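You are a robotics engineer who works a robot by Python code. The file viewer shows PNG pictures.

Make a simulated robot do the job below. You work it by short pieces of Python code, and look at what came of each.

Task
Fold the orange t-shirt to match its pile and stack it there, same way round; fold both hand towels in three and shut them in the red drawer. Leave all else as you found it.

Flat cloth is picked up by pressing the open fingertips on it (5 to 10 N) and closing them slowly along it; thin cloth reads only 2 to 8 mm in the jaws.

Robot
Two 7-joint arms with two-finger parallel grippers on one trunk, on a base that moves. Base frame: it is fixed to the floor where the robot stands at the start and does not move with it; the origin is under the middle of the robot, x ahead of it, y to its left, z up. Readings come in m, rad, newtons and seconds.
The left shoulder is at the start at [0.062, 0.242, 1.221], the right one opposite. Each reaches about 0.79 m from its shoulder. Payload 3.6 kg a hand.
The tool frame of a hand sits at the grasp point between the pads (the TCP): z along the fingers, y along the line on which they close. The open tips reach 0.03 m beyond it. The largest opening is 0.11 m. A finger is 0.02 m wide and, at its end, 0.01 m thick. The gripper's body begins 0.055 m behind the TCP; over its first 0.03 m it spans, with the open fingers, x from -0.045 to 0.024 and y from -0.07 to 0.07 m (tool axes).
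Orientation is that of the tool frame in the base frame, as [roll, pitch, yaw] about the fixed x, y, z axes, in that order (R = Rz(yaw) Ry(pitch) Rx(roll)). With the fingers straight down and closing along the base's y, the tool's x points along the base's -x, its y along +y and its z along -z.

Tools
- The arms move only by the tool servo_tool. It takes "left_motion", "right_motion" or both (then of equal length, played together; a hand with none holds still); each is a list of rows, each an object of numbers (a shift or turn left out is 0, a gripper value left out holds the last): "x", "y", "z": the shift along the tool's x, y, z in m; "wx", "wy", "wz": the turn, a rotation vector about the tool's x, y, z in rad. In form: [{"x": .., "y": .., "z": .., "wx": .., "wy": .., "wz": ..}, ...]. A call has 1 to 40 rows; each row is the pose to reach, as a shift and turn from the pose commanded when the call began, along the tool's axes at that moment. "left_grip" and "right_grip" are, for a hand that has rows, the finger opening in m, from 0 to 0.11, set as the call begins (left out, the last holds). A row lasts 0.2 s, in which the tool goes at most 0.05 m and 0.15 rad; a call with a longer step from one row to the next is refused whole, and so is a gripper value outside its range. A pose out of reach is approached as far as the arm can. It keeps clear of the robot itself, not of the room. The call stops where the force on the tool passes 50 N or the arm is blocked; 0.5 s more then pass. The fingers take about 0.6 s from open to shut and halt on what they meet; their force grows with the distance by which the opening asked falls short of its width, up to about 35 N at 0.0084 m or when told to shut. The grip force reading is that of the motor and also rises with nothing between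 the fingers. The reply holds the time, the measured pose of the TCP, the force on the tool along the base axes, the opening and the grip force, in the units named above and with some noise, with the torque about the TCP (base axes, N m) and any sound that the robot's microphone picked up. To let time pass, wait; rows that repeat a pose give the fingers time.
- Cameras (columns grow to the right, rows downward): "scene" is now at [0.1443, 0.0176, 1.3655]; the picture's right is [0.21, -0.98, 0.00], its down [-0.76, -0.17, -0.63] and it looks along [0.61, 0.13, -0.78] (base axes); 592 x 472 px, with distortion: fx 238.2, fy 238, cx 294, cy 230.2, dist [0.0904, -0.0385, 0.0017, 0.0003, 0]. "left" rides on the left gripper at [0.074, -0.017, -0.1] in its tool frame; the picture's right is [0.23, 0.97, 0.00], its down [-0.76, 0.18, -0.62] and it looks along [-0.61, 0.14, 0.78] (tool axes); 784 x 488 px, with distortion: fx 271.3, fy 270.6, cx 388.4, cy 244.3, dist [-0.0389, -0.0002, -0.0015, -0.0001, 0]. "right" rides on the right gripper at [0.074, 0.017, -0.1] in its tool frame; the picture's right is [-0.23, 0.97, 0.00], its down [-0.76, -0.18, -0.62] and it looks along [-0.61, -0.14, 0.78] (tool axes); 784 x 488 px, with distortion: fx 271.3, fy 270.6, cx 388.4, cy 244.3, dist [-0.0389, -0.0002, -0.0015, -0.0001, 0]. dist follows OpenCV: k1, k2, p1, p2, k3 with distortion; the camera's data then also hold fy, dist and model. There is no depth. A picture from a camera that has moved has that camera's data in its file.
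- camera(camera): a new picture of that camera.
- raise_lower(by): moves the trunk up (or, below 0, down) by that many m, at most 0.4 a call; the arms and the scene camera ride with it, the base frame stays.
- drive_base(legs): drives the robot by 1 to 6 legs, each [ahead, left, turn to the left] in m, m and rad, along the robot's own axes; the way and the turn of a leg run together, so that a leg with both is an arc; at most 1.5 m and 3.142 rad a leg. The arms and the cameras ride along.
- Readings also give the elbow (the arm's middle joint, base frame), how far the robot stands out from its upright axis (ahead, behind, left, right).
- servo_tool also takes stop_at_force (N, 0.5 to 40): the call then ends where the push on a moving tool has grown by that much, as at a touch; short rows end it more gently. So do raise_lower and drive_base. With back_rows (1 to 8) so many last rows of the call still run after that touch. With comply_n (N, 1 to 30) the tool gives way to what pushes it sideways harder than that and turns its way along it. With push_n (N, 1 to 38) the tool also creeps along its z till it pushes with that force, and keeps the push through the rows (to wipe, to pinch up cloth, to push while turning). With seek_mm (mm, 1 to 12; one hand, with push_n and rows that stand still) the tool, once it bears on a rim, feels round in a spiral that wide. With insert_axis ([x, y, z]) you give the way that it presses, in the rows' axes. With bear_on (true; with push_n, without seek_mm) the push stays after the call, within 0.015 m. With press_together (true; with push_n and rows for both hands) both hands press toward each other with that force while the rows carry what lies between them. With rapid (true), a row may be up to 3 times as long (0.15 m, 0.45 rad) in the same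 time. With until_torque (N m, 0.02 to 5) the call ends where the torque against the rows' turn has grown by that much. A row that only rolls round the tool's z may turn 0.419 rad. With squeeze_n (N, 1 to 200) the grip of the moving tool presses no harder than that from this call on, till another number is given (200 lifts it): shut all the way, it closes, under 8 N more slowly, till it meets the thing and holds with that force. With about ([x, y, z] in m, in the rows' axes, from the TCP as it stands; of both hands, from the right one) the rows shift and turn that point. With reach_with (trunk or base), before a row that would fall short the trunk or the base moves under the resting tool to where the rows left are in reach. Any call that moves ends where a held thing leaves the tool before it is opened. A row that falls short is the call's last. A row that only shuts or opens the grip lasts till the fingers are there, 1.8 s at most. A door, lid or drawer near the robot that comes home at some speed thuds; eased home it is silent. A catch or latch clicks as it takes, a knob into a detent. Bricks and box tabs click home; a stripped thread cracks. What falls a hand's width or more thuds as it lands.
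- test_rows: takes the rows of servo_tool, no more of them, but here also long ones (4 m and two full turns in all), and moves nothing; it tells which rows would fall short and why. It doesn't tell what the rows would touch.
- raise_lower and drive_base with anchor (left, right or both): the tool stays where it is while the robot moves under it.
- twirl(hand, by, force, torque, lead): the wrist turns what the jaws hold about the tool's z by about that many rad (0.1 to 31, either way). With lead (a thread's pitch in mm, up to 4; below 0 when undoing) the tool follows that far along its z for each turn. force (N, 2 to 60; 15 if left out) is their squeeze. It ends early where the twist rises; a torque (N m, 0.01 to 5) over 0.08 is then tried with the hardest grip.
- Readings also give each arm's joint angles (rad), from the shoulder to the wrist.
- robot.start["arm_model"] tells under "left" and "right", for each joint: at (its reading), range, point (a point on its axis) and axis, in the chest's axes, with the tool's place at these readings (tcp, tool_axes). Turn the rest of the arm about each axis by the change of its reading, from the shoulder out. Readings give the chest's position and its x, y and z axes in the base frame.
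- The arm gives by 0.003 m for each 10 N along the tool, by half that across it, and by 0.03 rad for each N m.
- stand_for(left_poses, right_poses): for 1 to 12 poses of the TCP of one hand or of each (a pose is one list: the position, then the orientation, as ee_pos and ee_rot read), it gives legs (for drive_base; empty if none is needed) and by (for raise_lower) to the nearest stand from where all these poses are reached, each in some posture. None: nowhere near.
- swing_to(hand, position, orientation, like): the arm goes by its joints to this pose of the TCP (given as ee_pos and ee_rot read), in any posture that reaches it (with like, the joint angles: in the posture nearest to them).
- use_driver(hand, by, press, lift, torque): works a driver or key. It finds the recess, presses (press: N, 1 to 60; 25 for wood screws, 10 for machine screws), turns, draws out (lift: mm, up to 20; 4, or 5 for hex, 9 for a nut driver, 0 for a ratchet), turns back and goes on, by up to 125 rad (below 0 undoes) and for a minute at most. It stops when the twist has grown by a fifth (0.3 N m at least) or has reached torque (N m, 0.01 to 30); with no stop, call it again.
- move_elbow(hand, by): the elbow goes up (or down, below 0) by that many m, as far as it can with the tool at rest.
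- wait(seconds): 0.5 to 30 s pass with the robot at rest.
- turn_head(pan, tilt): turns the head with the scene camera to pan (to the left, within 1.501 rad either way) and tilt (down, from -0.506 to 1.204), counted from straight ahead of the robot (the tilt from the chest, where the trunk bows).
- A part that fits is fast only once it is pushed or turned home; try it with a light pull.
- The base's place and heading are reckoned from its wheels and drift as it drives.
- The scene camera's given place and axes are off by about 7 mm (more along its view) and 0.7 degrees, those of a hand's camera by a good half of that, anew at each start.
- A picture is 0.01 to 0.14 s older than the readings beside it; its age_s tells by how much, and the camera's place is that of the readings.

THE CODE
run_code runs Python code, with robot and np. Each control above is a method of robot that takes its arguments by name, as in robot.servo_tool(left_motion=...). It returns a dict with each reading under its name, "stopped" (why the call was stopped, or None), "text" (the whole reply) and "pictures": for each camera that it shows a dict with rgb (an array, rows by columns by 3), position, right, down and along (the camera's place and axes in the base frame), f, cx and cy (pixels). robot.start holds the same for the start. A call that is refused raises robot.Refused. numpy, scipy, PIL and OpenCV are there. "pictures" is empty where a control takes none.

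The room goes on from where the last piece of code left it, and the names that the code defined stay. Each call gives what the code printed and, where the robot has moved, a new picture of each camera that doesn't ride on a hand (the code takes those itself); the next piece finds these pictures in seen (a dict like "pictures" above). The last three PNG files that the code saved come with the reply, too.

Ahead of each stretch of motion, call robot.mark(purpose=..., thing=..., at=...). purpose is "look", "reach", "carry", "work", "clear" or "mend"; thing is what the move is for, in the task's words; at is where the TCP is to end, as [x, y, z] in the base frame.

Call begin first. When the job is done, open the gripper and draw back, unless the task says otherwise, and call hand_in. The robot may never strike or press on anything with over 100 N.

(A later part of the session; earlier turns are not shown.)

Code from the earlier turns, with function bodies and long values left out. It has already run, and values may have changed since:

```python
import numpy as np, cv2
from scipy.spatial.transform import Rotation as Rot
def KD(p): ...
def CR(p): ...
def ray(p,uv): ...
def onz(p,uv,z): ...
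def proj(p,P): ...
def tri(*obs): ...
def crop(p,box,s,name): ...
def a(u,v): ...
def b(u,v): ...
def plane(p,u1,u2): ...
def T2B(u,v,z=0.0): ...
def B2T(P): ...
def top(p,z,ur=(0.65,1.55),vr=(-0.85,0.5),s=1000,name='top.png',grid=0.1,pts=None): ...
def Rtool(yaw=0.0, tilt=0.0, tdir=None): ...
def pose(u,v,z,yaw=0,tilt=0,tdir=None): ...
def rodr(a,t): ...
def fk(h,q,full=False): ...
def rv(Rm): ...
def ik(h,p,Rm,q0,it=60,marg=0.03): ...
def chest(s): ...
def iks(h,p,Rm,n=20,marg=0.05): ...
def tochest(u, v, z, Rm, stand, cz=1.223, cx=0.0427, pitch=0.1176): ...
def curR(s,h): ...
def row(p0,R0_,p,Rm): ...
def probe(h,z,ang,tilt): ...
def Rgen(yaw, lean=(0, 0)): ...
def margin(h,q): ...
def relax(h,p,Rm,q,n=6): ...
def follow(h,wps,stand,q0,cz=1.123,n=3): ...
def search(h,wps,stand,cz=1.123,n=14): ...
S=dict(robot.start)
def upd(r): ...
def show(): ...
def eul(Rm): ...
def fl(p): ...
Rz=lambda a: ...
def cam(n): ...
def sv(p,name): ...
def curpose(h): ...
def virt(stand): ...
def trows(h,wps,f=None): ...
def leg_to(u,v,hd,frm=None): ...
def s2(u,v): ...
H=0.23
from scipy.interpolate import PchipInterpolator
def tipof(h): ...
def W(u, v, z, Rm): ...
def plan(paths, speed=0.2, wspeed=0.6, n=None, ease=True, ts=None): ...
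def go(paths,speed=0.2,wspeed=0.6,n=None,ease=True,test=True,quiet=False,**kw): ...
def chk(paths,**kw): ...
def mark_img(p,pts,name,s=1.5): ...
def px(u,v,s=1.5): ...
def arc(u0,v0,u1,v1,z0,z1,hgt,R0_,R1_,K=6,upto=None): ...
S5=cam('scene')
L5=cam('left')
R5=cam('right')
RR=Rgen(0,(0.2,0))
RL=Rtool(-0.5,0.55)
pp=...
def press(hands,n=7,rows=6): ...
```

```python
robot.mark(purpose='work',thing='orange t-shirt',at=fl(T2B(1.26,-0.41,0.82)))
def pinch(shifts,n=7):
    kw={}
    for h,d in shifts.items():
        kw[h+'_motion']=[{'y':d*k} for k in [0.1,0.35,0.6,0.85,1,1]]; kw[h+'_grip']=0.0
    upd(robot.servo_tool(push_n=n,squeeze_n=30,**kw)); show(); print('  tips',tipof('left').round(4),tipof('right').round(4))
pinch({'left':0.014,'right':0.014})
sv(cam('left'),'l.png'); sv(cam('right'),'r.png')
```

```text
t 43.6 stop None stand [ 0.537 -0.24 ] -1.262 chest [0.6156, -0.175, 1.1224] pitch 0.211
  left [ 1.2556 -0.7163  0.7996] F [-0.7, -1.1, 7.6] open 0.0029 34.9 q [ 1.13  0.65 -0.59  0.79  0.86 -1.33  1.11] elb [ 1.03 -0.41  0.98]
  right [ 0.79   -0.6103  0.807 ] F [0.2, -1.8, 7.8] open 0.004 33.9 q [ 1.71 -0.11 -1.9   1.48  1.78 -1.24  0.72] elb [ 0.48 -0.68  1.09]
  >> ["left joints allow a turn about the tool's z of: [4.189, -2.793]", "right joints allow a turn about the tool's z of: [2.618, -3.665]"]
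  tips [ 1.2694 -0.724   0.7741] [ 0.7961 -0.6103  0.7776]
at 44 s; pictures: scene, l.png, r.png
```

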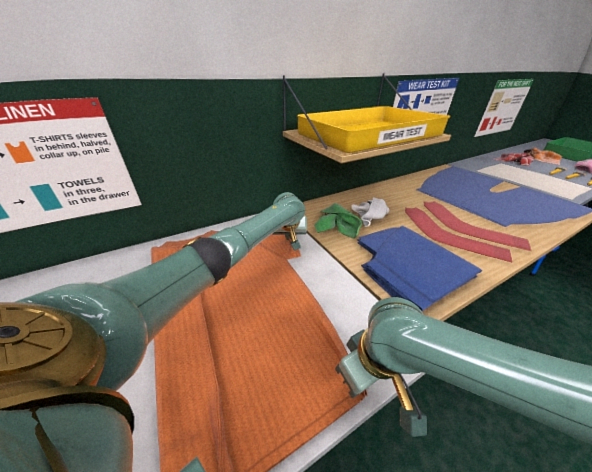

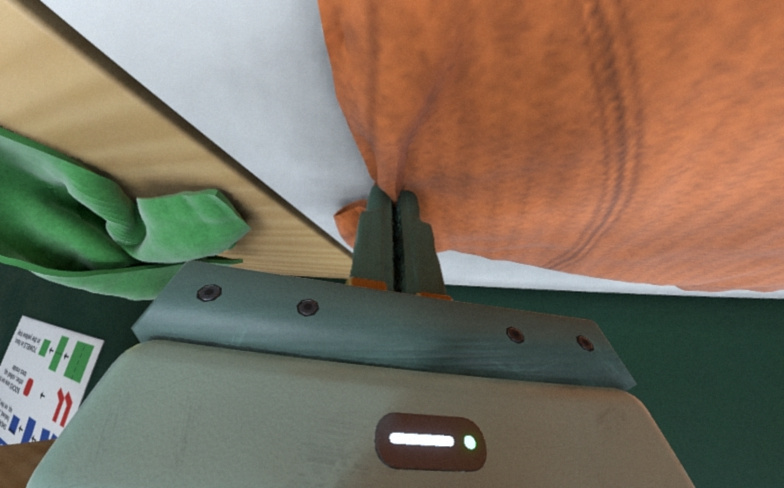

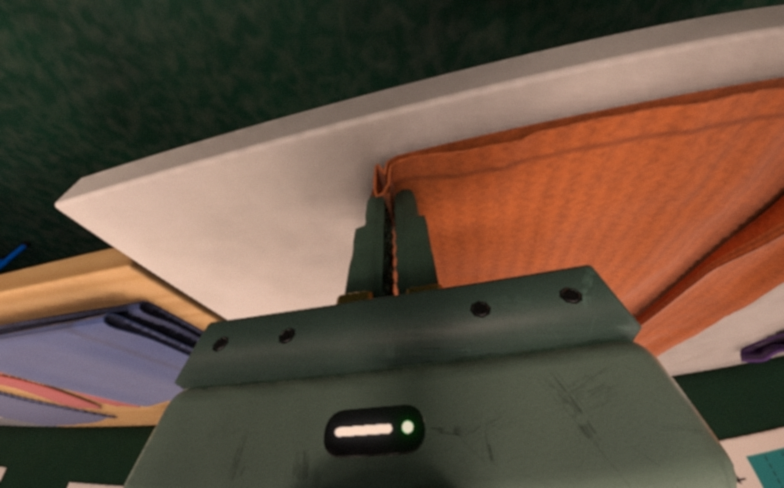

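```python
RL1=Rgen(0.1,(0.4,-0.3)); RR1=Rgen(0,(0.2,-0.25))
aL=arc(1.269,-0.724,1.271,-0.408,0.778,0.803,0.12,RL,RL1)
aR=arc(0.796,-0.610,0.796,-0.494,0.780,0.790,0.045,RR,RR1)
go({'left':aL,'right':aR},speed=0.12)
S6=cam('scene'); L6=cam('left'); R6=cam('right')
top(S6,0.779,vr=(-0.85,0.0),ur=(0.7,1.5),name='a.png',s=1300,grid=0.05)
top(L6,0.779,vr=(-0.75,-0.1),ur=(1.05,1.5),name='b.png',s=1500,grid=0.05)
top(R6,0.779,vr=(-0.8,-0.2),ur=(0.7,0.95),name='c.png',s=1800,grid=0.05);
```

```text
t 48.1 stop None stand [ 0.537 -0.24 ] -1.262 chest [0.6168, -0.1748, 1.1226] pitch 0.211
  left [ 1.2593 -0.3982  0.8271] F [0.8, 0.0, 0.5] open 0.0026 34.9 q [-0.2   0.81  0.74  1.8   1.27 -1.68  1.57] elb [ 1.01 -0.13  0.93]
  right [ 0.7909 -0.4857  0.8155] F [0.1, 0.2, 1.0] open 0.0037 33.8 q [ 1.72 -0.38 -1.93  1.71  1.6  -1.58  1.41] elb [ 0.55 -0.63  1.09]
  >> ["left joints allow a turn about the tool's z of: [4.712, -6.283]", "right joints allow a turn about the tool's z of: [1.571, -4.363]"]
  tips [ 1.2708 -0.4066  0.8007] [ 0.7967 -0.4931  0.787 ]
at 48 s; pictures: scene, a.png, b.png, c.png
```

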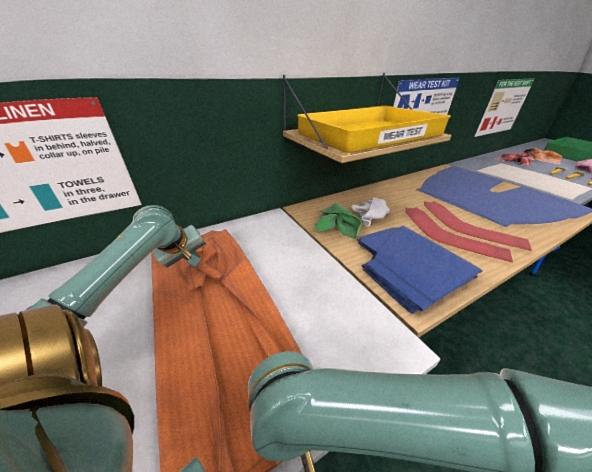

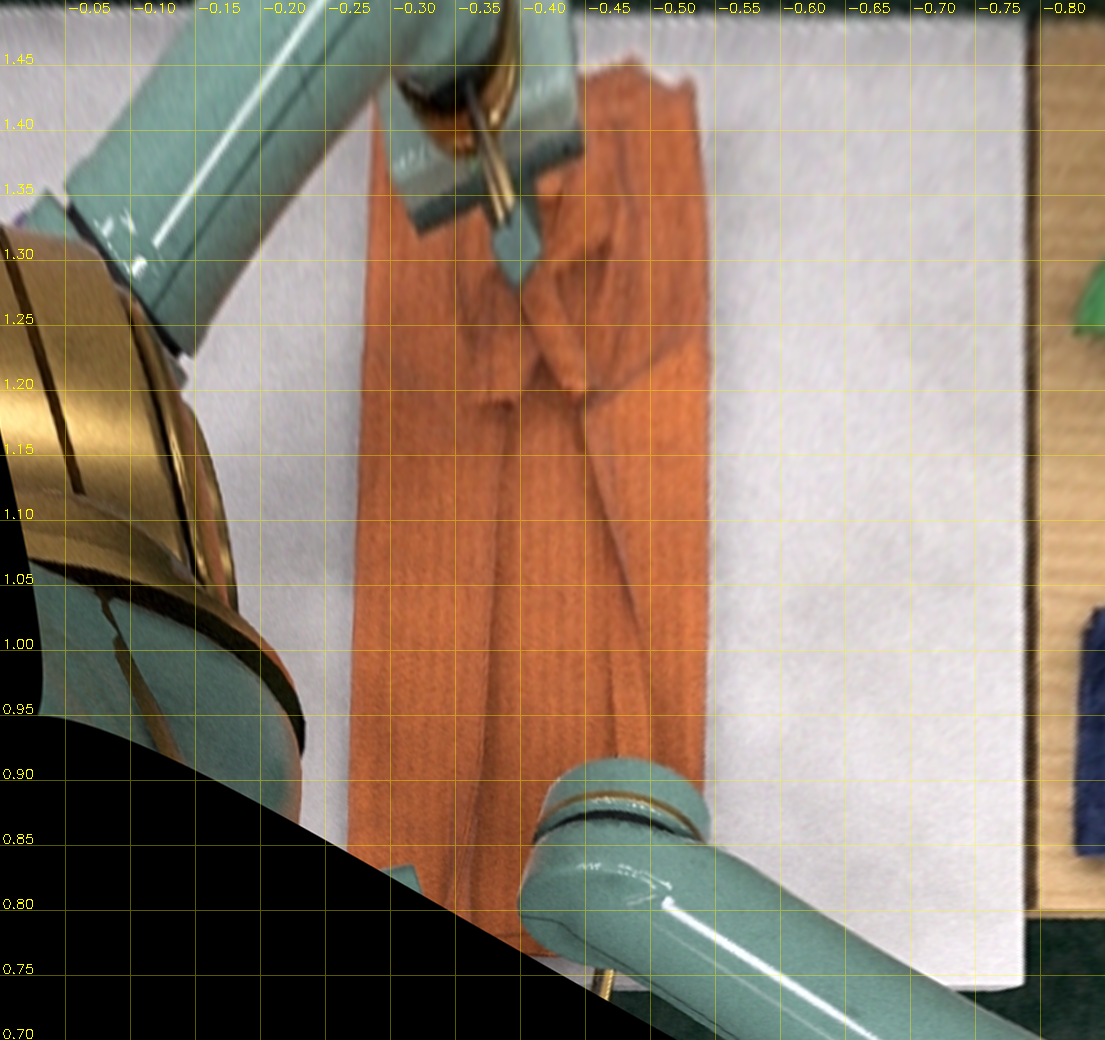

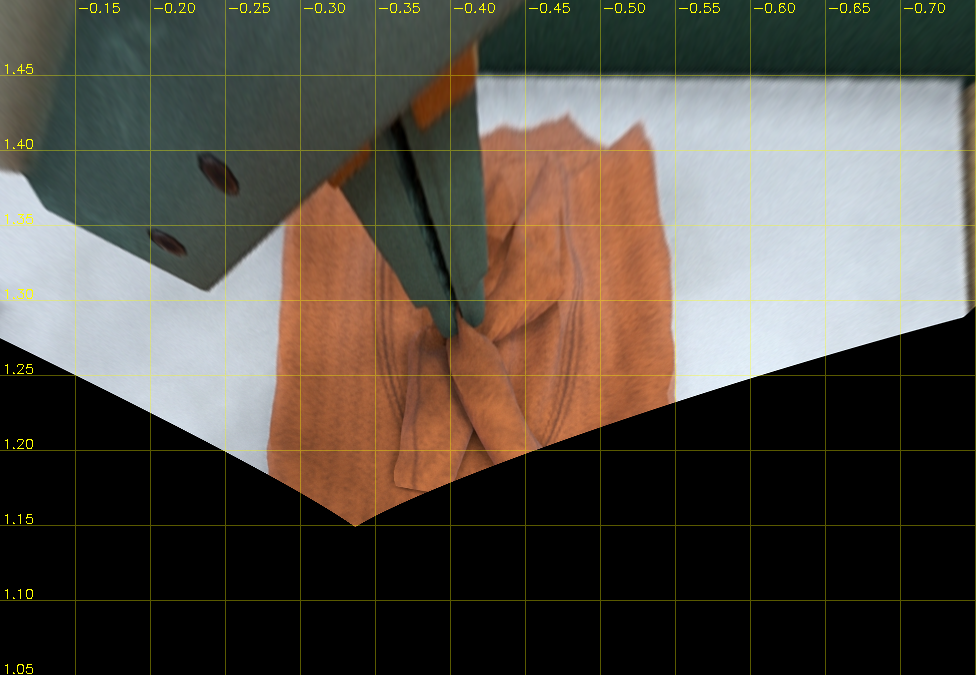

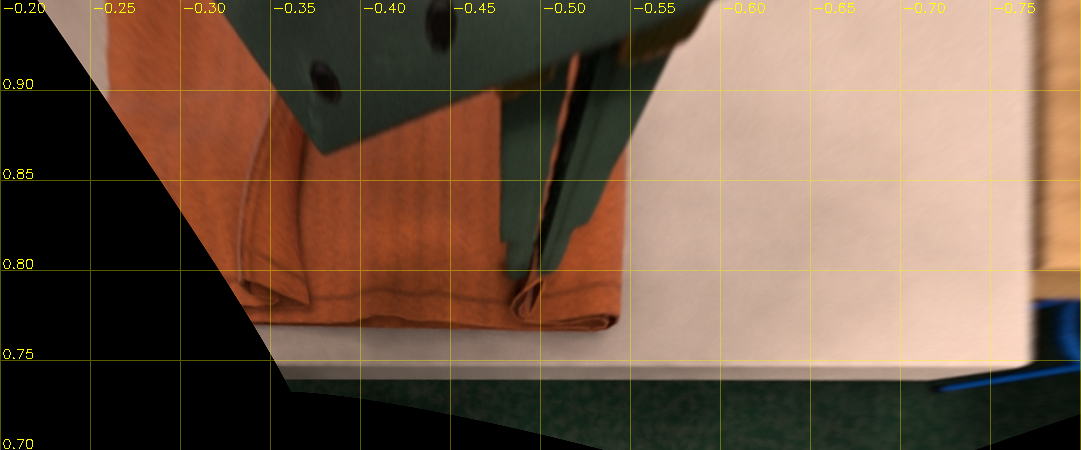

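```python
go({'left':[W(1.272,-0.428,0.797,RL1)],'right':[W(0.796,-0.494,0.786,RR1)]},n=2,quiet=True)
robot.mark(purpose='clear',thing='orange t-shirt',at=fl(T2B(1.15,-0.36,0.93)))
RR2=Rgen(0,(0.2,-0.15))
pp={'left':[W(1.272,-0.418,0.798,RL1),W(1.272,-0.395,0.803,RL1),W(1.26,-0.38,0.835,RL1),W(1.19,-0.38,0.92,Rgen(0,(0.4,-0.2)))],
    'right':[W(0.796,-0.482,0.786,RR1),W(0.796,-0.446,0.786,RR1),W(0.796,-0.445,0.81,RR1),W(0.79,-0.50,0.89,RR2)]}
go(pp,speed=0.07,left_grip=0.036,right_grip=0.035)
S7=cam('scene'); top(S7,0.779,vr=(-0.85,0.0),ur=(0.7,1.5),name='a.png',s=1300,grid=0.05)
sv(cam('left'),'l.png'); sv(cam('right'),'r.png')
```

```text
Traceback (most recent call last):
  File "code37", line 7, in <module>
    go(pp,speed=0.07,left_grip=0.036,right_grip=0.035)
    ~~^^^^^^^^^^^^^^^^^^^^^^^^^^^^^^^^^^^^^^^^^^^^^^^^
  File "code23", line 38, in go
    if 'every row is in reach' not in t: raise RuntimeError(t)
                                         ^^^^^^^^^^^^^^^^^^^^^
RuntimeError: right hand would fall short: row 6, 7, 8, 9, 10, 11, 12, 13, 14 (row 6: the arm would meet the robot's body; short by 0.004 m and 0.0 rad; another posture of the arm reaches the last pose; with reach_with the robot looks for a place from which the rows are in reach)
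at 49 s; pictures: scene
```

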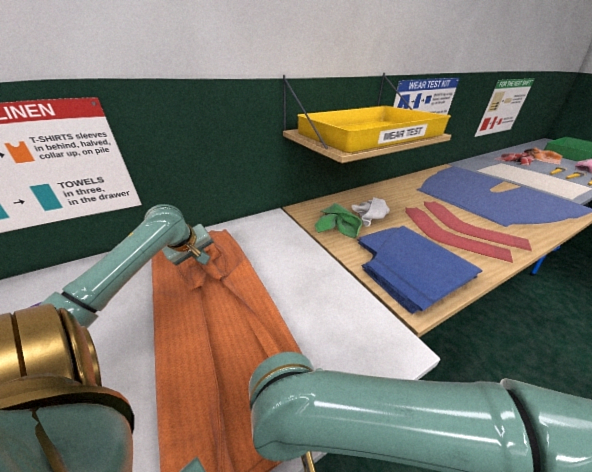

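```python
RR2=Rgen(0,(0.2,0.05)); RR3=Rgen(0,(0.2,0.2))
pp={'left':[W(1.272,-0.418,0.798,RL1),W(1.272,-0.395,0.803,RL1),W(1.26,-0.38,0.835,RL1),W(1.19,-0.38,0.92,Rgen(0,(0.4,-0.2)))],
    'right':[W(0.796,-0.482,0.786,Rgen(0,(0.2,-0.15))),W(0.796,-0.448,0.788,RR2),W(0.796,-0.445,0.815,RR3),W(0.79,-0.50,0.89,RR2)]}
go(pp,speed=0.08,left_grip=0.036,right_grip=0.035)
S7=cam('scene'); top(S7,0.779,vr=(-0.85,0.0),ur=(0.7,1.5),name='a.png',s=1300,grid=0.05)
sv(cam('left'),'l.png'); sv(cam('right'),'r.png')
```

```text
t 52.2 stop None stand [ 0.537 -0.24 ] -1.262 chest [0.6169, -0.1748, 1.1229] pitch 0.211
  left [ 1.1786 -0.3742  0.9465] F [0.5, 0.1, -0.4] open 0.0356 0.1 q [-0.55  0.98  1.11  2.22  1.75 -2.13  2.01] elb [ 1.03 -0.08  1.  ]
  right [ 0.7837 -0.5014  0.9193] F [0.2, 0.1, -0.3] open 0.0348 0.1 q [ 1.78 -0.16 -1.61  1.78  1.95 -1.6   1.16] elb [ 0.5  -0.67  1.12]
  >> ["left joints allow a turn about the tool's z of: [5.236, -0.873]", "right joints allow a turn about the tool's z of: [2.443, -4.538]"]
  tips [ 1.1902 -0.3801  0.9194] [ 0.7898 -0.4998  0.89  ]
at 52 s; pictures: scene, a.png, l.png, r.png
```

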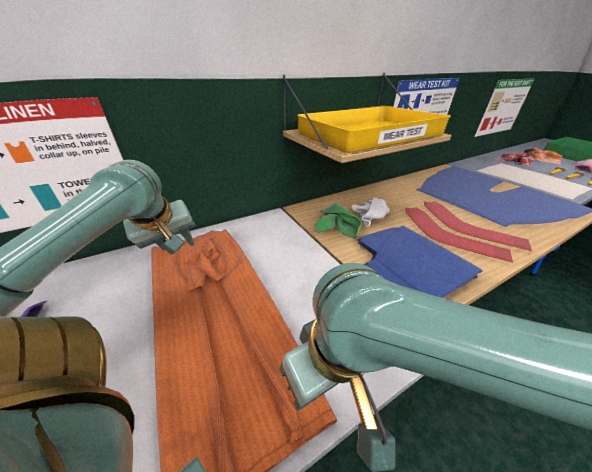

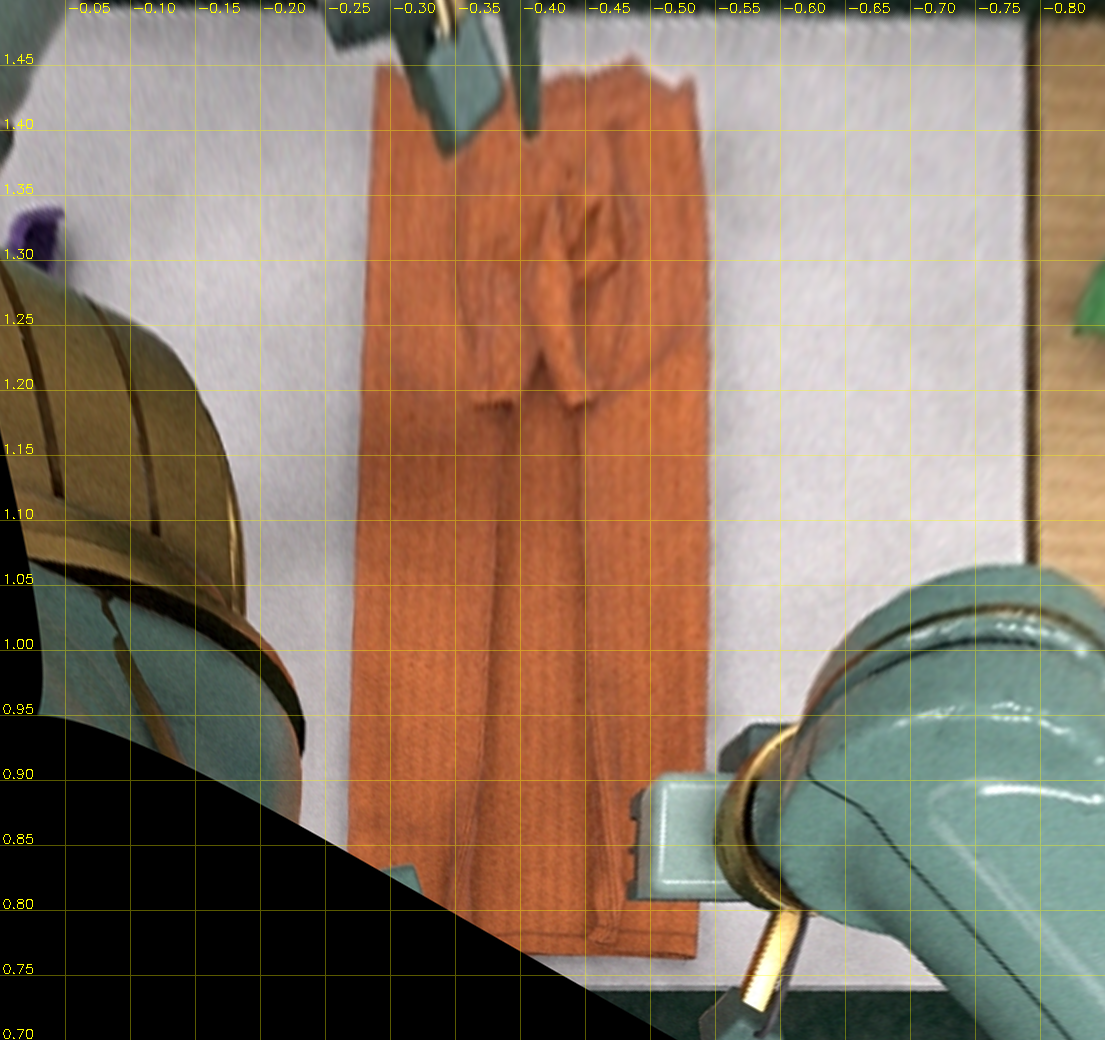

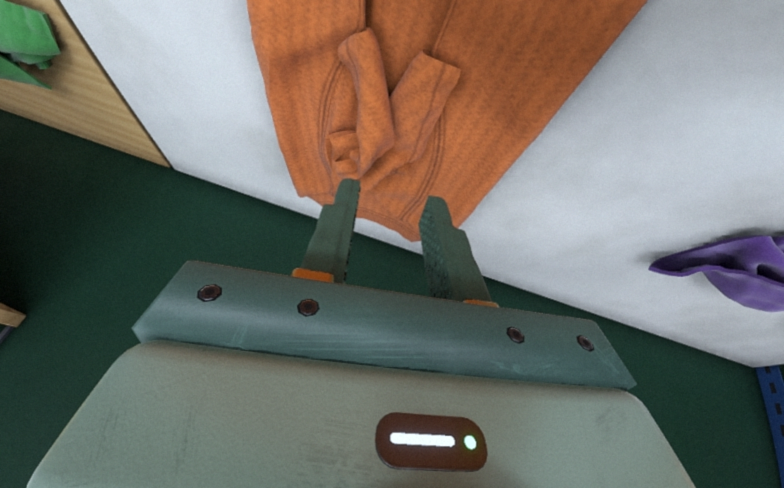

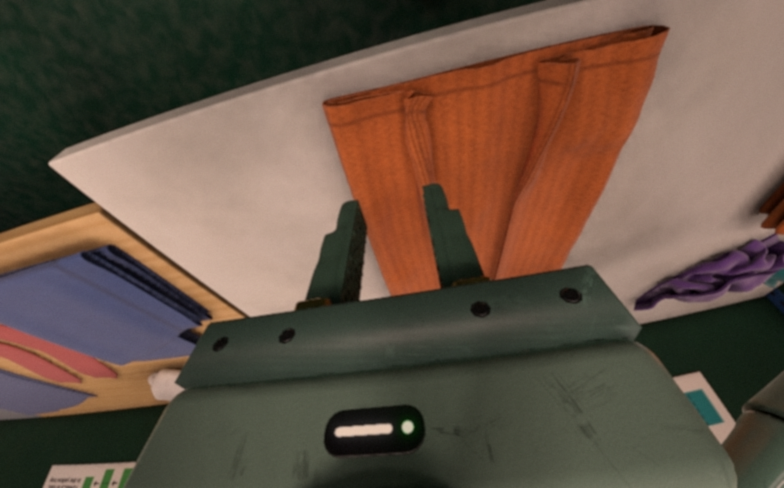

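```python
robot.mark(purpose='reach',thing='orange t-shirt',at=fl(T2B(0.80,-0.40,0.81)))
upd(robot.raise_lower(by=0.09))
upd(robot.drive_base(legs=[leg_to(0.34,-0.405,0.0)])); show()
upd(robot.turn_head(pan=0.0,tilt=0.72))
S8=cam('scene'); top(S8,0.779,name='a.png');
```

```text
t 57.4 stop None stand [ 0.34  -0.403] 0.017 chest [0.4687, -0.3008, 1.2122] pitch 0.126
  left [0.6551 0.1753 1.0366] F [0.4, 0.6, -0.3] open 0.0356 0.0 q [-0.75  1.12  1.1   2.15  1.7  -1.96  2.02] elb [0.32 0.13 1.13]
  right [ 0.6647 -0.2403  1.0091] F [0.0, 0.4, -0.1] open 0.0348 0.1 q [ 1.85 -0.15 -1.74  1.7   2.01 -1.38  0.97] elb [ 0.71 -0.56  1.25]
at 59 s; pictures: scene, a.png
```

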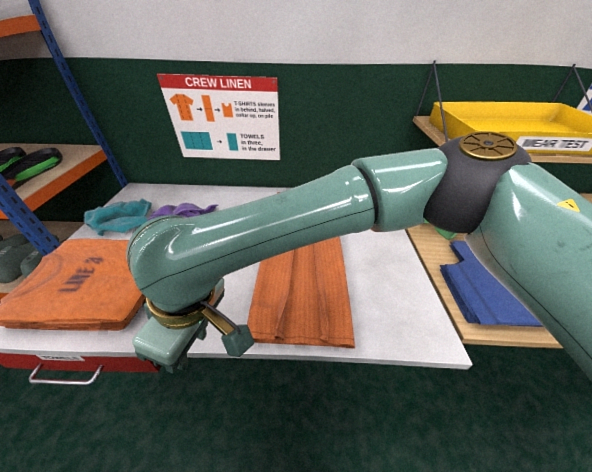

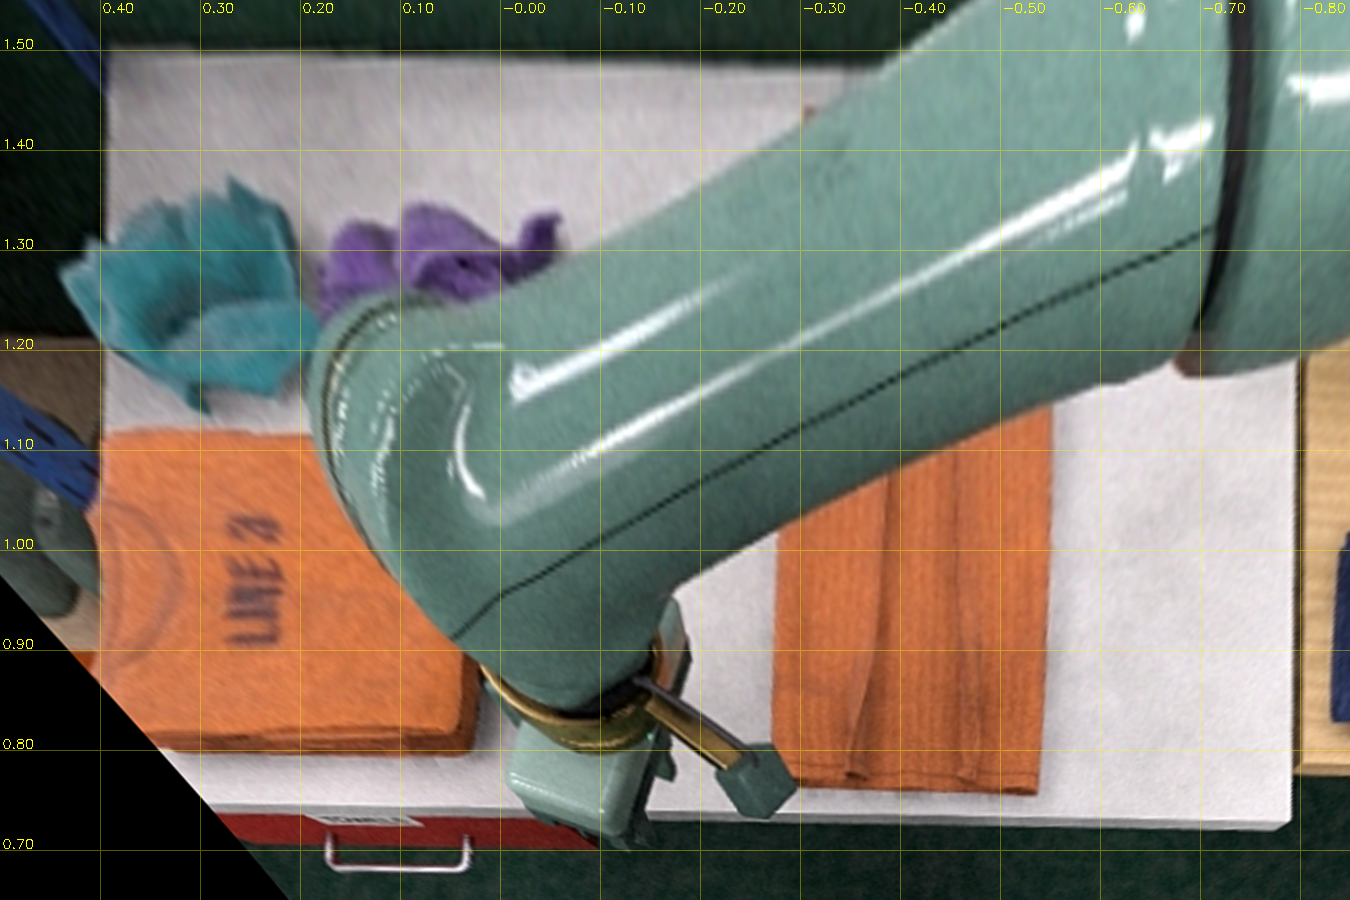

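```python
O=np.zeros(3)
def T2B(u,v,z=0.0): return np.array([u*np.cos(H)-v*np.sin(H)+O[0],u*np.sin(H)+v*np.cos(H)+O[1],z])
def B2T(P):
    P=np.array(P,float)-O; return np.stack([P[...,0]*np.cos(H)+P[...,1]*np.sin(H),-P[...,0]*np.sin(H)+P[...,1]*np.cos(H),P[...,2]],-1)
def reg(old,dH,canon):
    global H,O
    Pb=T2B(*old); H=H+dH; O=np.zeros(3); O=Pb-T2B(*canon); print('H',H,'O',O)
_top=top
def top(p,z,**kw):
    q=dict(p); q['position']=np.array(p['position'])-O
    return _top(q,z,**kw)
reg((0.728,-0.767),-0.018,(0.738,-0.777))
top(S8,0.779,vr=(-0.85,0.45),ur=(0.65,1.2),name='a.png',s=1200,grid=0.05)
top(S8,0.826,vr=(-0.1,0.5),ur=(0.7,1.2),name='b.png',s=1500,grid=0.05)
show()
```

```text
H 0.21200000000000002 O [-0.0013  0.0235  0.    ]
t 58.9 stop None stand [ 0.344 -0.42 ] 0.035 chest [0.469, -0.3007, 1.2122] pitch 0.126
  left [0.6486 0.1638 1.0365] F [0.1, 0.6, -0.6] open 0.0356 0.0 q [-0.75  1.12  1.1   2.15  1.7  -1.96  2.02] elb [0.32 0.12 1.13]
  right [ 0.6656 -0.2516  1.009 ] F [0.1, 0.5, -0.1] open 0.0348 0.1 q [ 1.85 -0.15 -1.74  1.7   2.01 -1.38  0.97] elb [ 0.72 -0.57  1.25]
at 59 s; pictures: a.png, b.png
```

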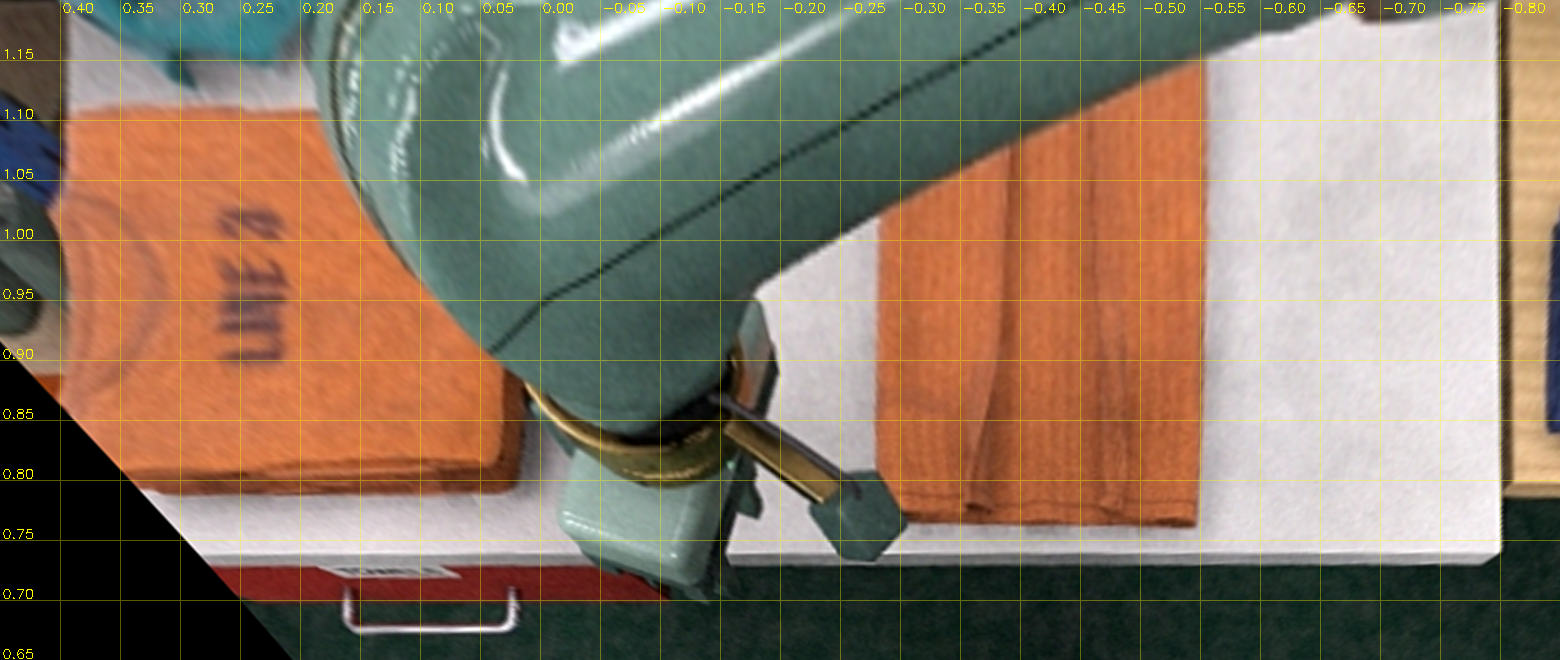

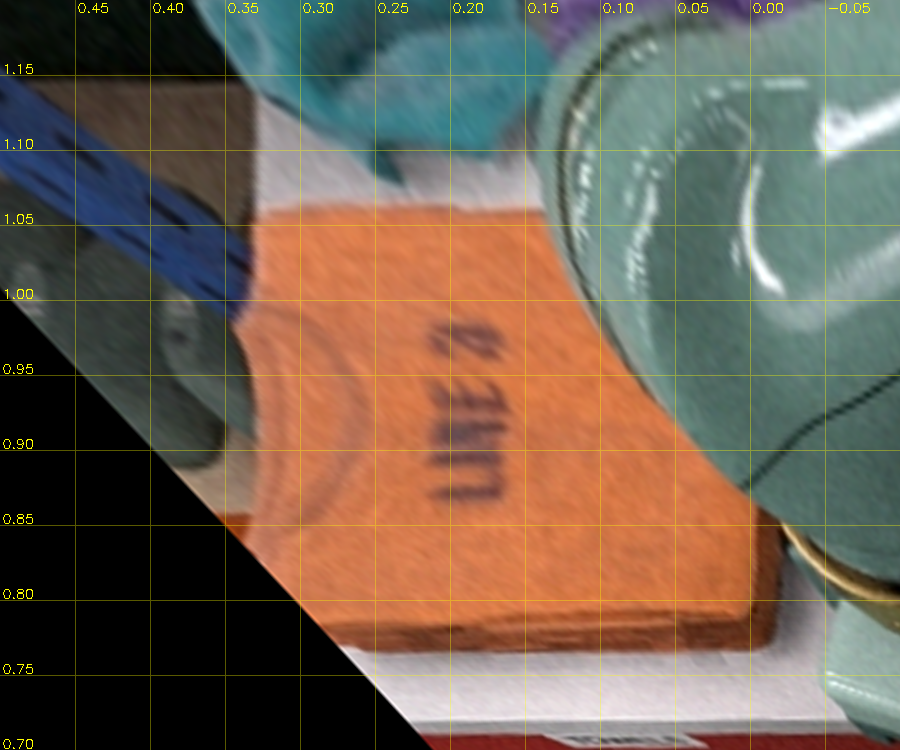

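```python
def plan(paths,speed=0.2,wspeed=0.6,n=None,ease=True,ts=None):
    K=max(len(v) for v in paths.values()); D={}
    for h,w in paths.items():
        p0,R0_=curpose(h); w=[(p0,R0_)]+list(w)
        P=np.array([x[0] for x in w]); V=[np.zeros(3)]
        for x in w[1:]:
            v_=rv(R0_.T@x[1]); a_=np.linalg.norm(v_)
            if a_>1e-6:
                alt=v_*(a_-2*np.pi)/a_
                if np.linalg.norm(alt-V[-1])<np.linalg.norm(v_-V[-1]): v_=alt
            V.append(v_)
        D[h]=(p0,R0_,P,np.array(V))
    seg=np.zeros(K)
    for h,(p0,R0_,P,V) in D.items():
        if len(P)==K+1: seg=np.maximum(seg,np.maximum(np.linalg.norm(np.diff(P,axis=0),axis=1)/speed,np.linalg.norm(np.diff(V,axis=0),axis=1)/wspeed))
    seg=np.maximum(seg,1e-3); T=np.r_[0,np.cumsum(seg)]/seg.sum()
    N=n or max(1,int(np.ceil(seg.sum()/0.2)))
    while True:
        s=np.arange(1,N+1)/N
        if ease and N>=4: s=s-(0.45 if N<16 else 0.25)*np.sin(2*np.pi*s)/(2*np.pi)
        out={};ok=True
        for h,(p0,R0_,P,V) in D.items():
            Th=T if len(P)==K+1 else np.linspace(0,1,len(P))
            X=PchipInterpolator(Th,np.c_[P,V])(s)
            A=np.vstack([np.r_[p0,0,0,0],X])
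            Rs=Rot.from_rotvec(A[:,3:]); dw=(Rs[:-1].inv()*Rs[1:]).magnitude()
            if np.linalg.norm(np.diff(A[:,:3],axis=0),axis=1).max()>0.0485 or dw.max()>0.145: ok=False
            out[h+'_motion']=[dict(zip(('x','y','z','wx','wy','wz'),fl(np.r_[R0_.T@(x[:3]-p0),x[3:]]))) for x in X]
        if ok: break
        N+=1
    return out
hp=np.pi/2
RL=Rgen(-hp); RR=Rgen(hp)
pp={'left':[W(0.75,-0.08,0.95,Rgen(-0.15,(0.1,0.1))),W(0.795,-0.30,0.825,RL)],'right':[W(0.76,-0.46,0.93,Rgen(1.5)),W(0.793,-0.527,0.825,RR)]}
go(pp,speed=0.22,wspeed=0.7,left_grip=0.04,right_grip=0.04)
L9=cam('left');R9=cam('right')
mark_img(L9,[(0.795+d,-0.30,0.784) for d in (-0.025,0,0.025)],'l.png')
mark_img(R9,[(0.793+d,-0.527,0.784) for d in (-0.025,0,0.025)],'r.png')
```

```text
t 65.2 stop None stand [ 0.344 -0.42 ] 0.035 chest [0.4692, -0.3011, 1.2117] pitch 0.127
  left [ 0.7956 -0.3     0.8546] F [0.0, 0.2, -0.1] open 0.0396 0.2 q [ 0.8   0.31 -0.88  1.68  1.62 -2.37  0.21] elb [ 0.6  -0.09  0.98]
  right [ 0.7933 -0.5278  0.8545] F [-0.3, -0.2, -0.1] open 0.0398 0.1 q [ 1.54  0.52 -1.9   1.76  1.75 -1.42  0.17] elb [ 0.7  -0.78  1.16]
  >> ["left joints allow a turn about the tool's z of: [3.142, -2.793]", "right joints allow a turn about the tool's z of: [2.967, -3.142]"]
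  tips [ 0.7955 -0.3001  0.8246] [ 0.7933 -0.5278  0.8245]
at 65 s; pictures: scene, l.png, r.png
```

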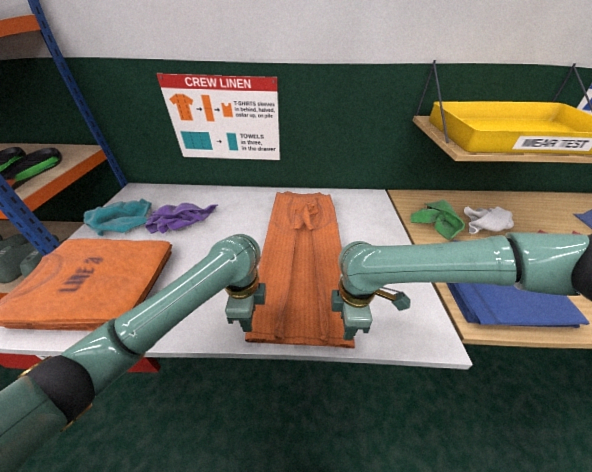

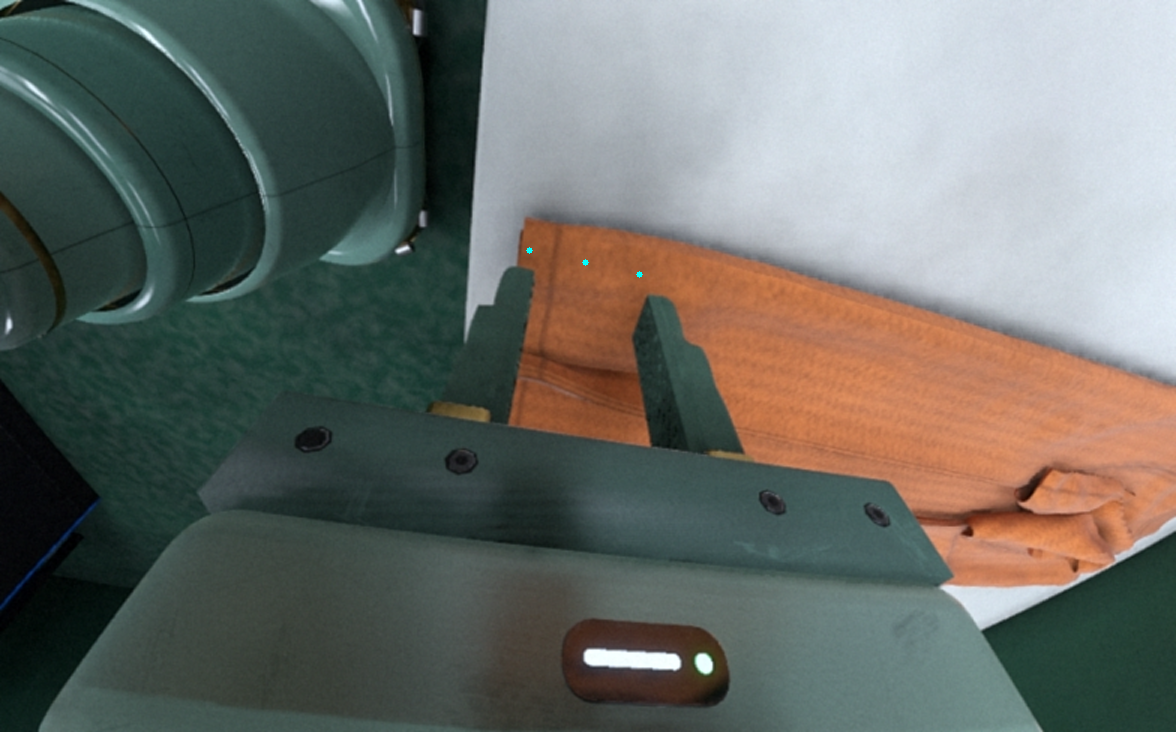

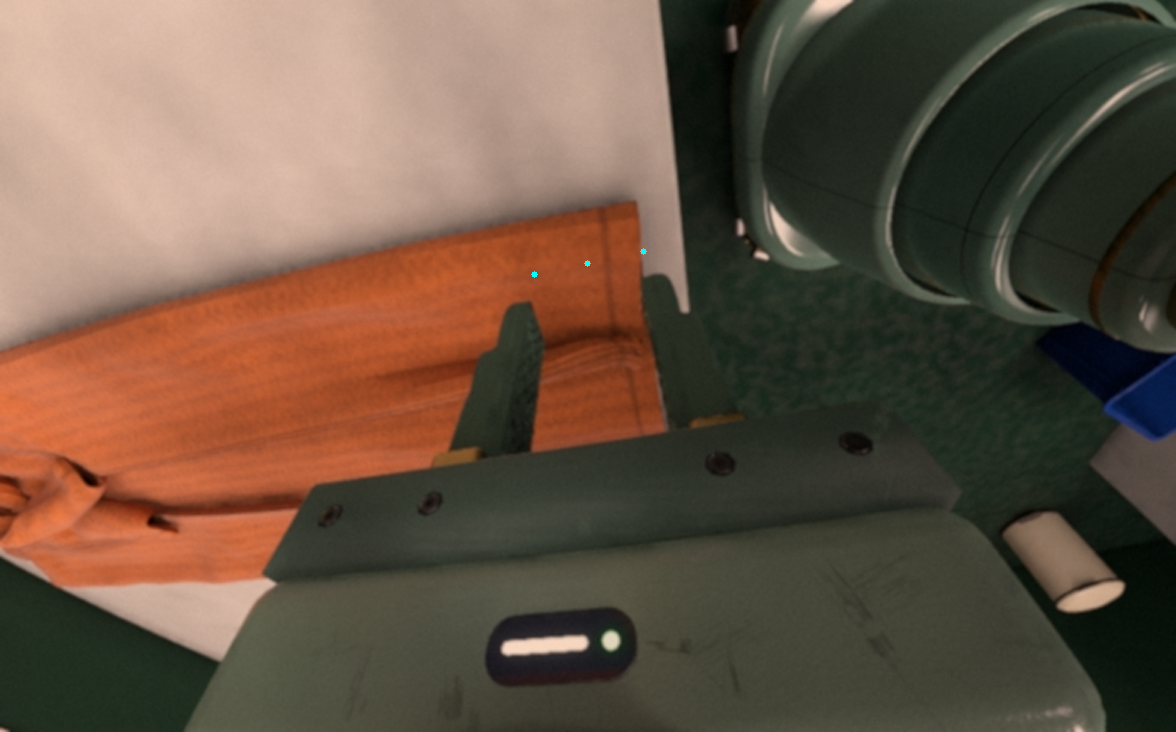

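```python
print(B2T(onz(L9,[px(526,218)],0.782)),B2T(onz(R9,[px(636,201)],0.782)))
go({'left':[W(0.797,-0.302,0.783,RL)],'right':[W(0.799,-0.532,0.783,RR)]},speed=0.08,quiet=True)
press(('left','right'),rows=5)
robot.mark(purpose='carry',thing='orange t-shirt',at=fl(T2B(0.925,0.28,0.86)))
pinch({'left':0.014,'right':-0.014})
sv(cam('left'),'l.png'); sv(cam('right'),'r.png')
```

```text
[[ 0.7662 -0.2869  0.782 ]] [[ 0.7676 -0.5484  0.782 ]]
t 67.7 stop None stand [ 0.344 -0.42 ] 0.035 chest [0.4682, -0.3013, 1.2123] pitch 0.125
  left [ 0.797  -0.3018  0.8029] F [-0.7, 0.6, 6.1] open 0.0398 0.1 q [ 0.71  0.26 -0.87  1.56  1.38 -2.19  0.  ] elb [ 0.59 -0.11  0.97]
  right [ 0.7987 -0.5306  0.8091] F [0.8, -0.1, 5.9] open 0.0398 0.1 q [ 1.44  0.49 -1.91  1.64  1.66 -1.34  0.09] elb [ 0.7  -0.77  1.13]
  >> ["left joints allow a turn about the tool's z of: [2.967, -3.316]", "right joints allow a turn about the tool's z of: [2.967, -2.967]"]
  tips [ 0.797  -0.3018  0.7729] [ 0.7988 -0.5306  0.7791]
t 69.1 stop None stand [ 0.344 -0.42 ] 0.035 chest [0.468, -0.3013, 1.2121] pitch 0.125
  left [ 0.8102 -0.3018  0.8031] F [-1.7, -0.4, 6.0] open 0.0024 26.4 q [ 0.74  0.25 -0.86  1.5   1.36 -2.15 -0.05] elb [ 0.59 -0.11  0.97]
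  right [ 0.8123 -0.5311  0.8087] F [-1.6, 0.3, 5.9] open 0.0042 34.6 q [ 1.43  0.48 -1.89  1.58  1.69 -1.34  0.04] elb [ 0.7  -0.77  1.12]
  >> ["left joints allow a turn about the tool's z of: [2.967, -3.316]", "right joints allow a turn about the tool's z of: [2.967, -2.967]"]
  tips [ 0.8103 -0.3018  0.7731] [ 0.8123 -0.531   0.7787]
at 70 s; pictures: scene, l.png, r.png
```

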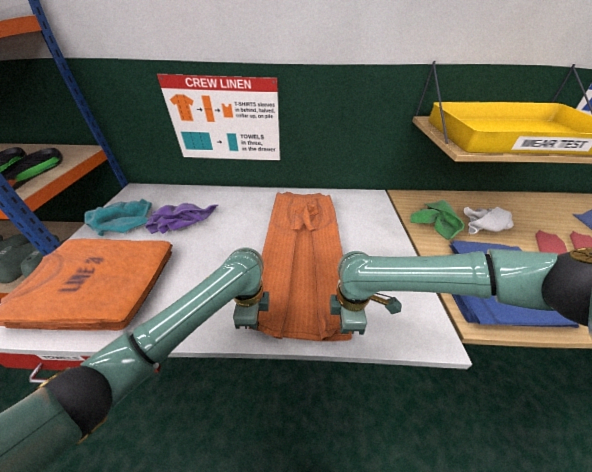

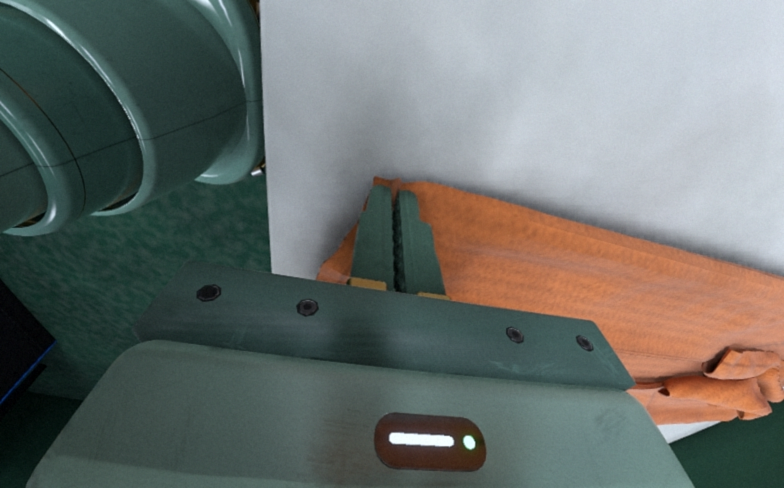

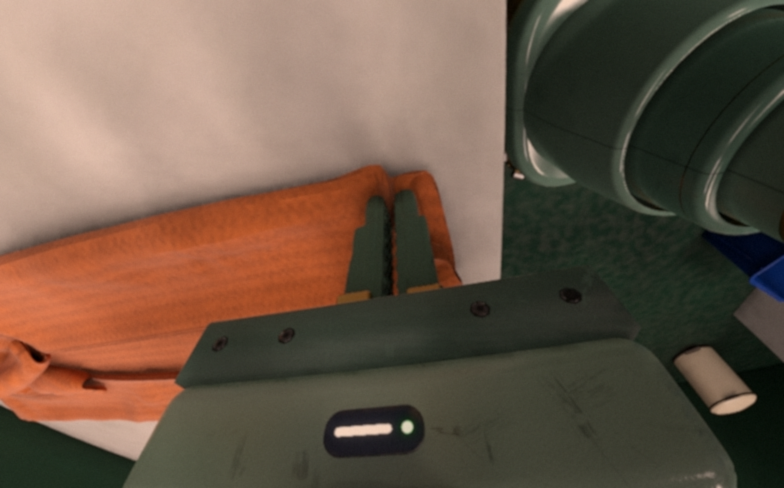

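```python
go({'left':[W(0.805,-0.302,0.81,RL),W(0.79,-0.302,0.87,RL)],'right':[W(0.807,-0.531,0.813,RR),W(0.79,-0.531,0.873,RR)]},speed=0.1)
sv(cam('left'),'l.png'); sv(cam('right'),'r.png')
```

```text
t 71.0 stop None stand [ 0.344 -0.42 ] 0.035 chest [0.4693, -0.3009, 1.2118] pitch 0.127
  left [ 0.7915 -0.3029  0.8969] F [0.0, -0.3, -0.5] open 0.0024 34.9 q [ 0.94  0.37 -0.98  1.76  1.83 -2.44  0.39] elb [ 0.63 -0.08  1.01]
  right [ 0.7911 -0.531   0.9002] F [0.3, 0.2, -0.5] open 0.0042 34.2 q [ 1.64  0.56 -1.88  1.84  1.86 -1.5   0.22] elb [ 0.7  -0.79  1.18]
  >> ["left joints allow a turn about the tool's z of: [3.491, -2.618]", "right joints allow a turn about the tool's z of: [2.967, -3.316]"]
  tips [ 0.7914 -0.3026  0.8669] [ 0.7911 -0.5312  0.8702]
at 71 s; pictures: scene, l.png, r.png
```

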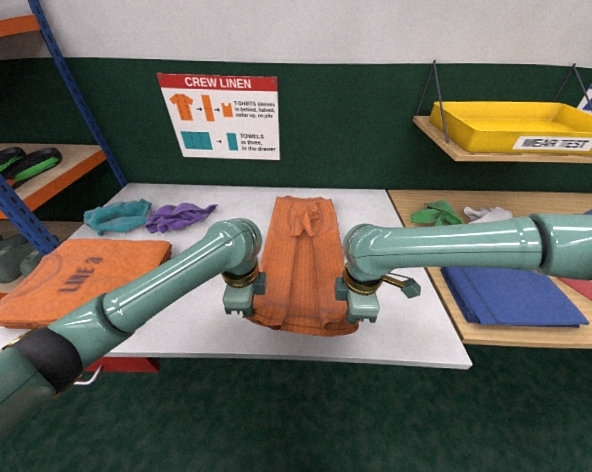

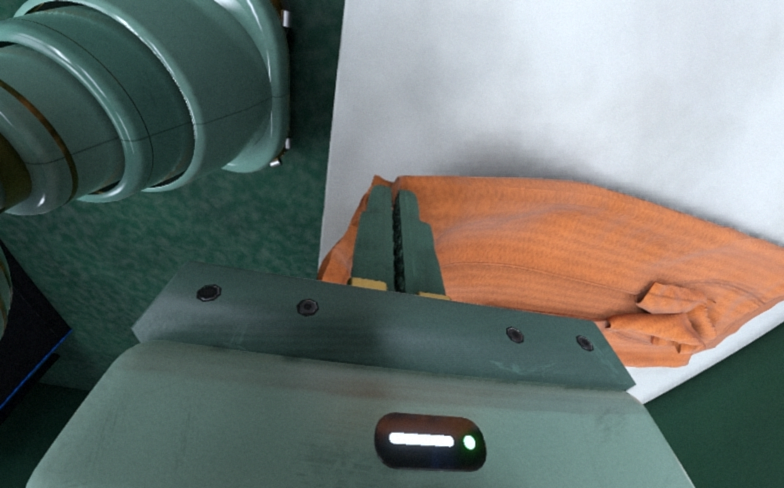

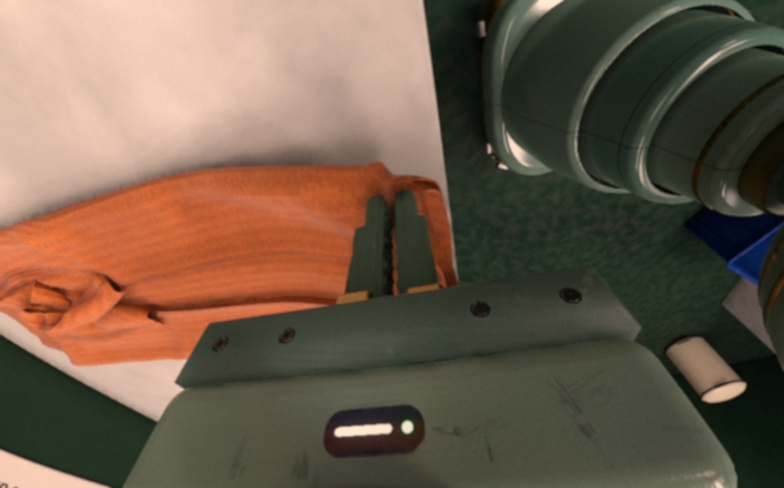

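```python
def trailer(path,c,d=0.39):
    c=np.array(c,float); out=[]
    for a_,b_ in zip(path[:-1],path[1:]):
        for t in np.linspace(0,1,30):
            b=np.array(a_)*(1-t)+np.array(b_)*t; e=b-c; n=np.linalg.norm(e)
            if n>d: c=b-e/n*d
        out.append((np.round(b_,2).tolist(),c.round(3).tolist(),round(float(np.degrees(np.arctan2(e[1],e[0]))%360)-180)))
    return out
for path in ([(0.79,-0.417),(0.70,-0.417),(0.665,-0.27),(0.685,-0.12),(0.78,-0.02),(0.9,0.03),(0.925,0.2),(0.925,0.26)],
             [(0.79,-0.417),(0.68,-0.417),(0.645,-0.27),(0.67,-0.11),(0.78,-0.02),(0.9,0.03),(0.925,0.2),(0.925,0.26)],
             [(0.79,-0.417),(0.68,-0.417),(0.645,-0.27),(0.67,-0.11),(0.75,0.0),(0.85,0.1),(0.925,0.2),(0.925,0.26)]):
    for d in (0.39,0.45):
        print(d,*trailer(path,(0.79+d,-0.42),d)[1:],sep='\n   ')
```

```text
0.39
   ([0.66, -0.27], [1.03, -0.406], -20)
   ([0.68, -0.12], [0.981, -0.374], -41)
   ([0.78, -0.02], [0.971, -0.36], -61)
   ([0.9, 0.03], [0.969, -0.354], -80)
   ([0.92, 0.2], [0.95, -0.189], -86)
   ([0.92, 0.26], [0.947, -0.129], -87)
0.45
   ([0.66, -0.27], [1.093, -0.409], -18)
   ([0.68, -0.12], [1.049, -0.384], -36)
   ([0.78, -0.02], [1.047, -0.382], -54)
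   ([0.9, 0.03], [1.047, -0.382], -70)
   ([0.92, 0.2], [1.011, -0.242], -79)
   ([0.92, 0.26], [1.0, -0.184], -80)
0.39
   ([0.64, -0.27], [1.01, -0.406], -20)
   ([0.67, -0.11], [0.959, -0.372], -42)
   ([0.78, -0.02], [0.957, -0.368], -63)
   ([0.9, 0.03], [0.954, -0.356], -82)
   ([0.92, 0.2], [0.94, -0.19], -88)
   ([0.92, 0.26], [0.938, -0.13], -88)
0.45
   ([0.64, -0.27], [1.073, -0.409], -18)
   ([0.67, -0.11], [1.028, -0.383], -37)
   ([0.78, -0.02], [1.028, -0.383], -56)
   ([0.9, 0.03], [1.028, -0.383], -73)
   ([0.92, 0.2], [0.998, -0.244], -81)
   ([0.92, 0.26], [0.989, -0.185], -82)
0.39
   ([0.64, -0.27], [1.01, -0.406], -20)
   ([0.67, -0.11], [0.959, -0.372], -42)
   ([0.75, 0.0], [0.937, -0.342], -61)
   ([0.85, 0.1], [0.919, -0.284], -80)
   ([0.92, 0.2], [0.913, -0.19], -92)
   ([0.92, 0.26], [0.915, -0.13], -92)
0.45
   ([0.64, -0.27], [1.073, -0.409], -18)
   ([0.67, -0.11], [1.028, -0.383], -37)
   ([0.75, 0.0], [1.013, -0.365], -54)
   ([0.85, 0.1], [0.994, -0.326], -71)
   ([0.92, 0.2], [0.977, -0.247], -83)
   ([0.92, 0.26], [0.971, -0.188], -84)
at 71 s; pictures: none, as the robot has not moved
```

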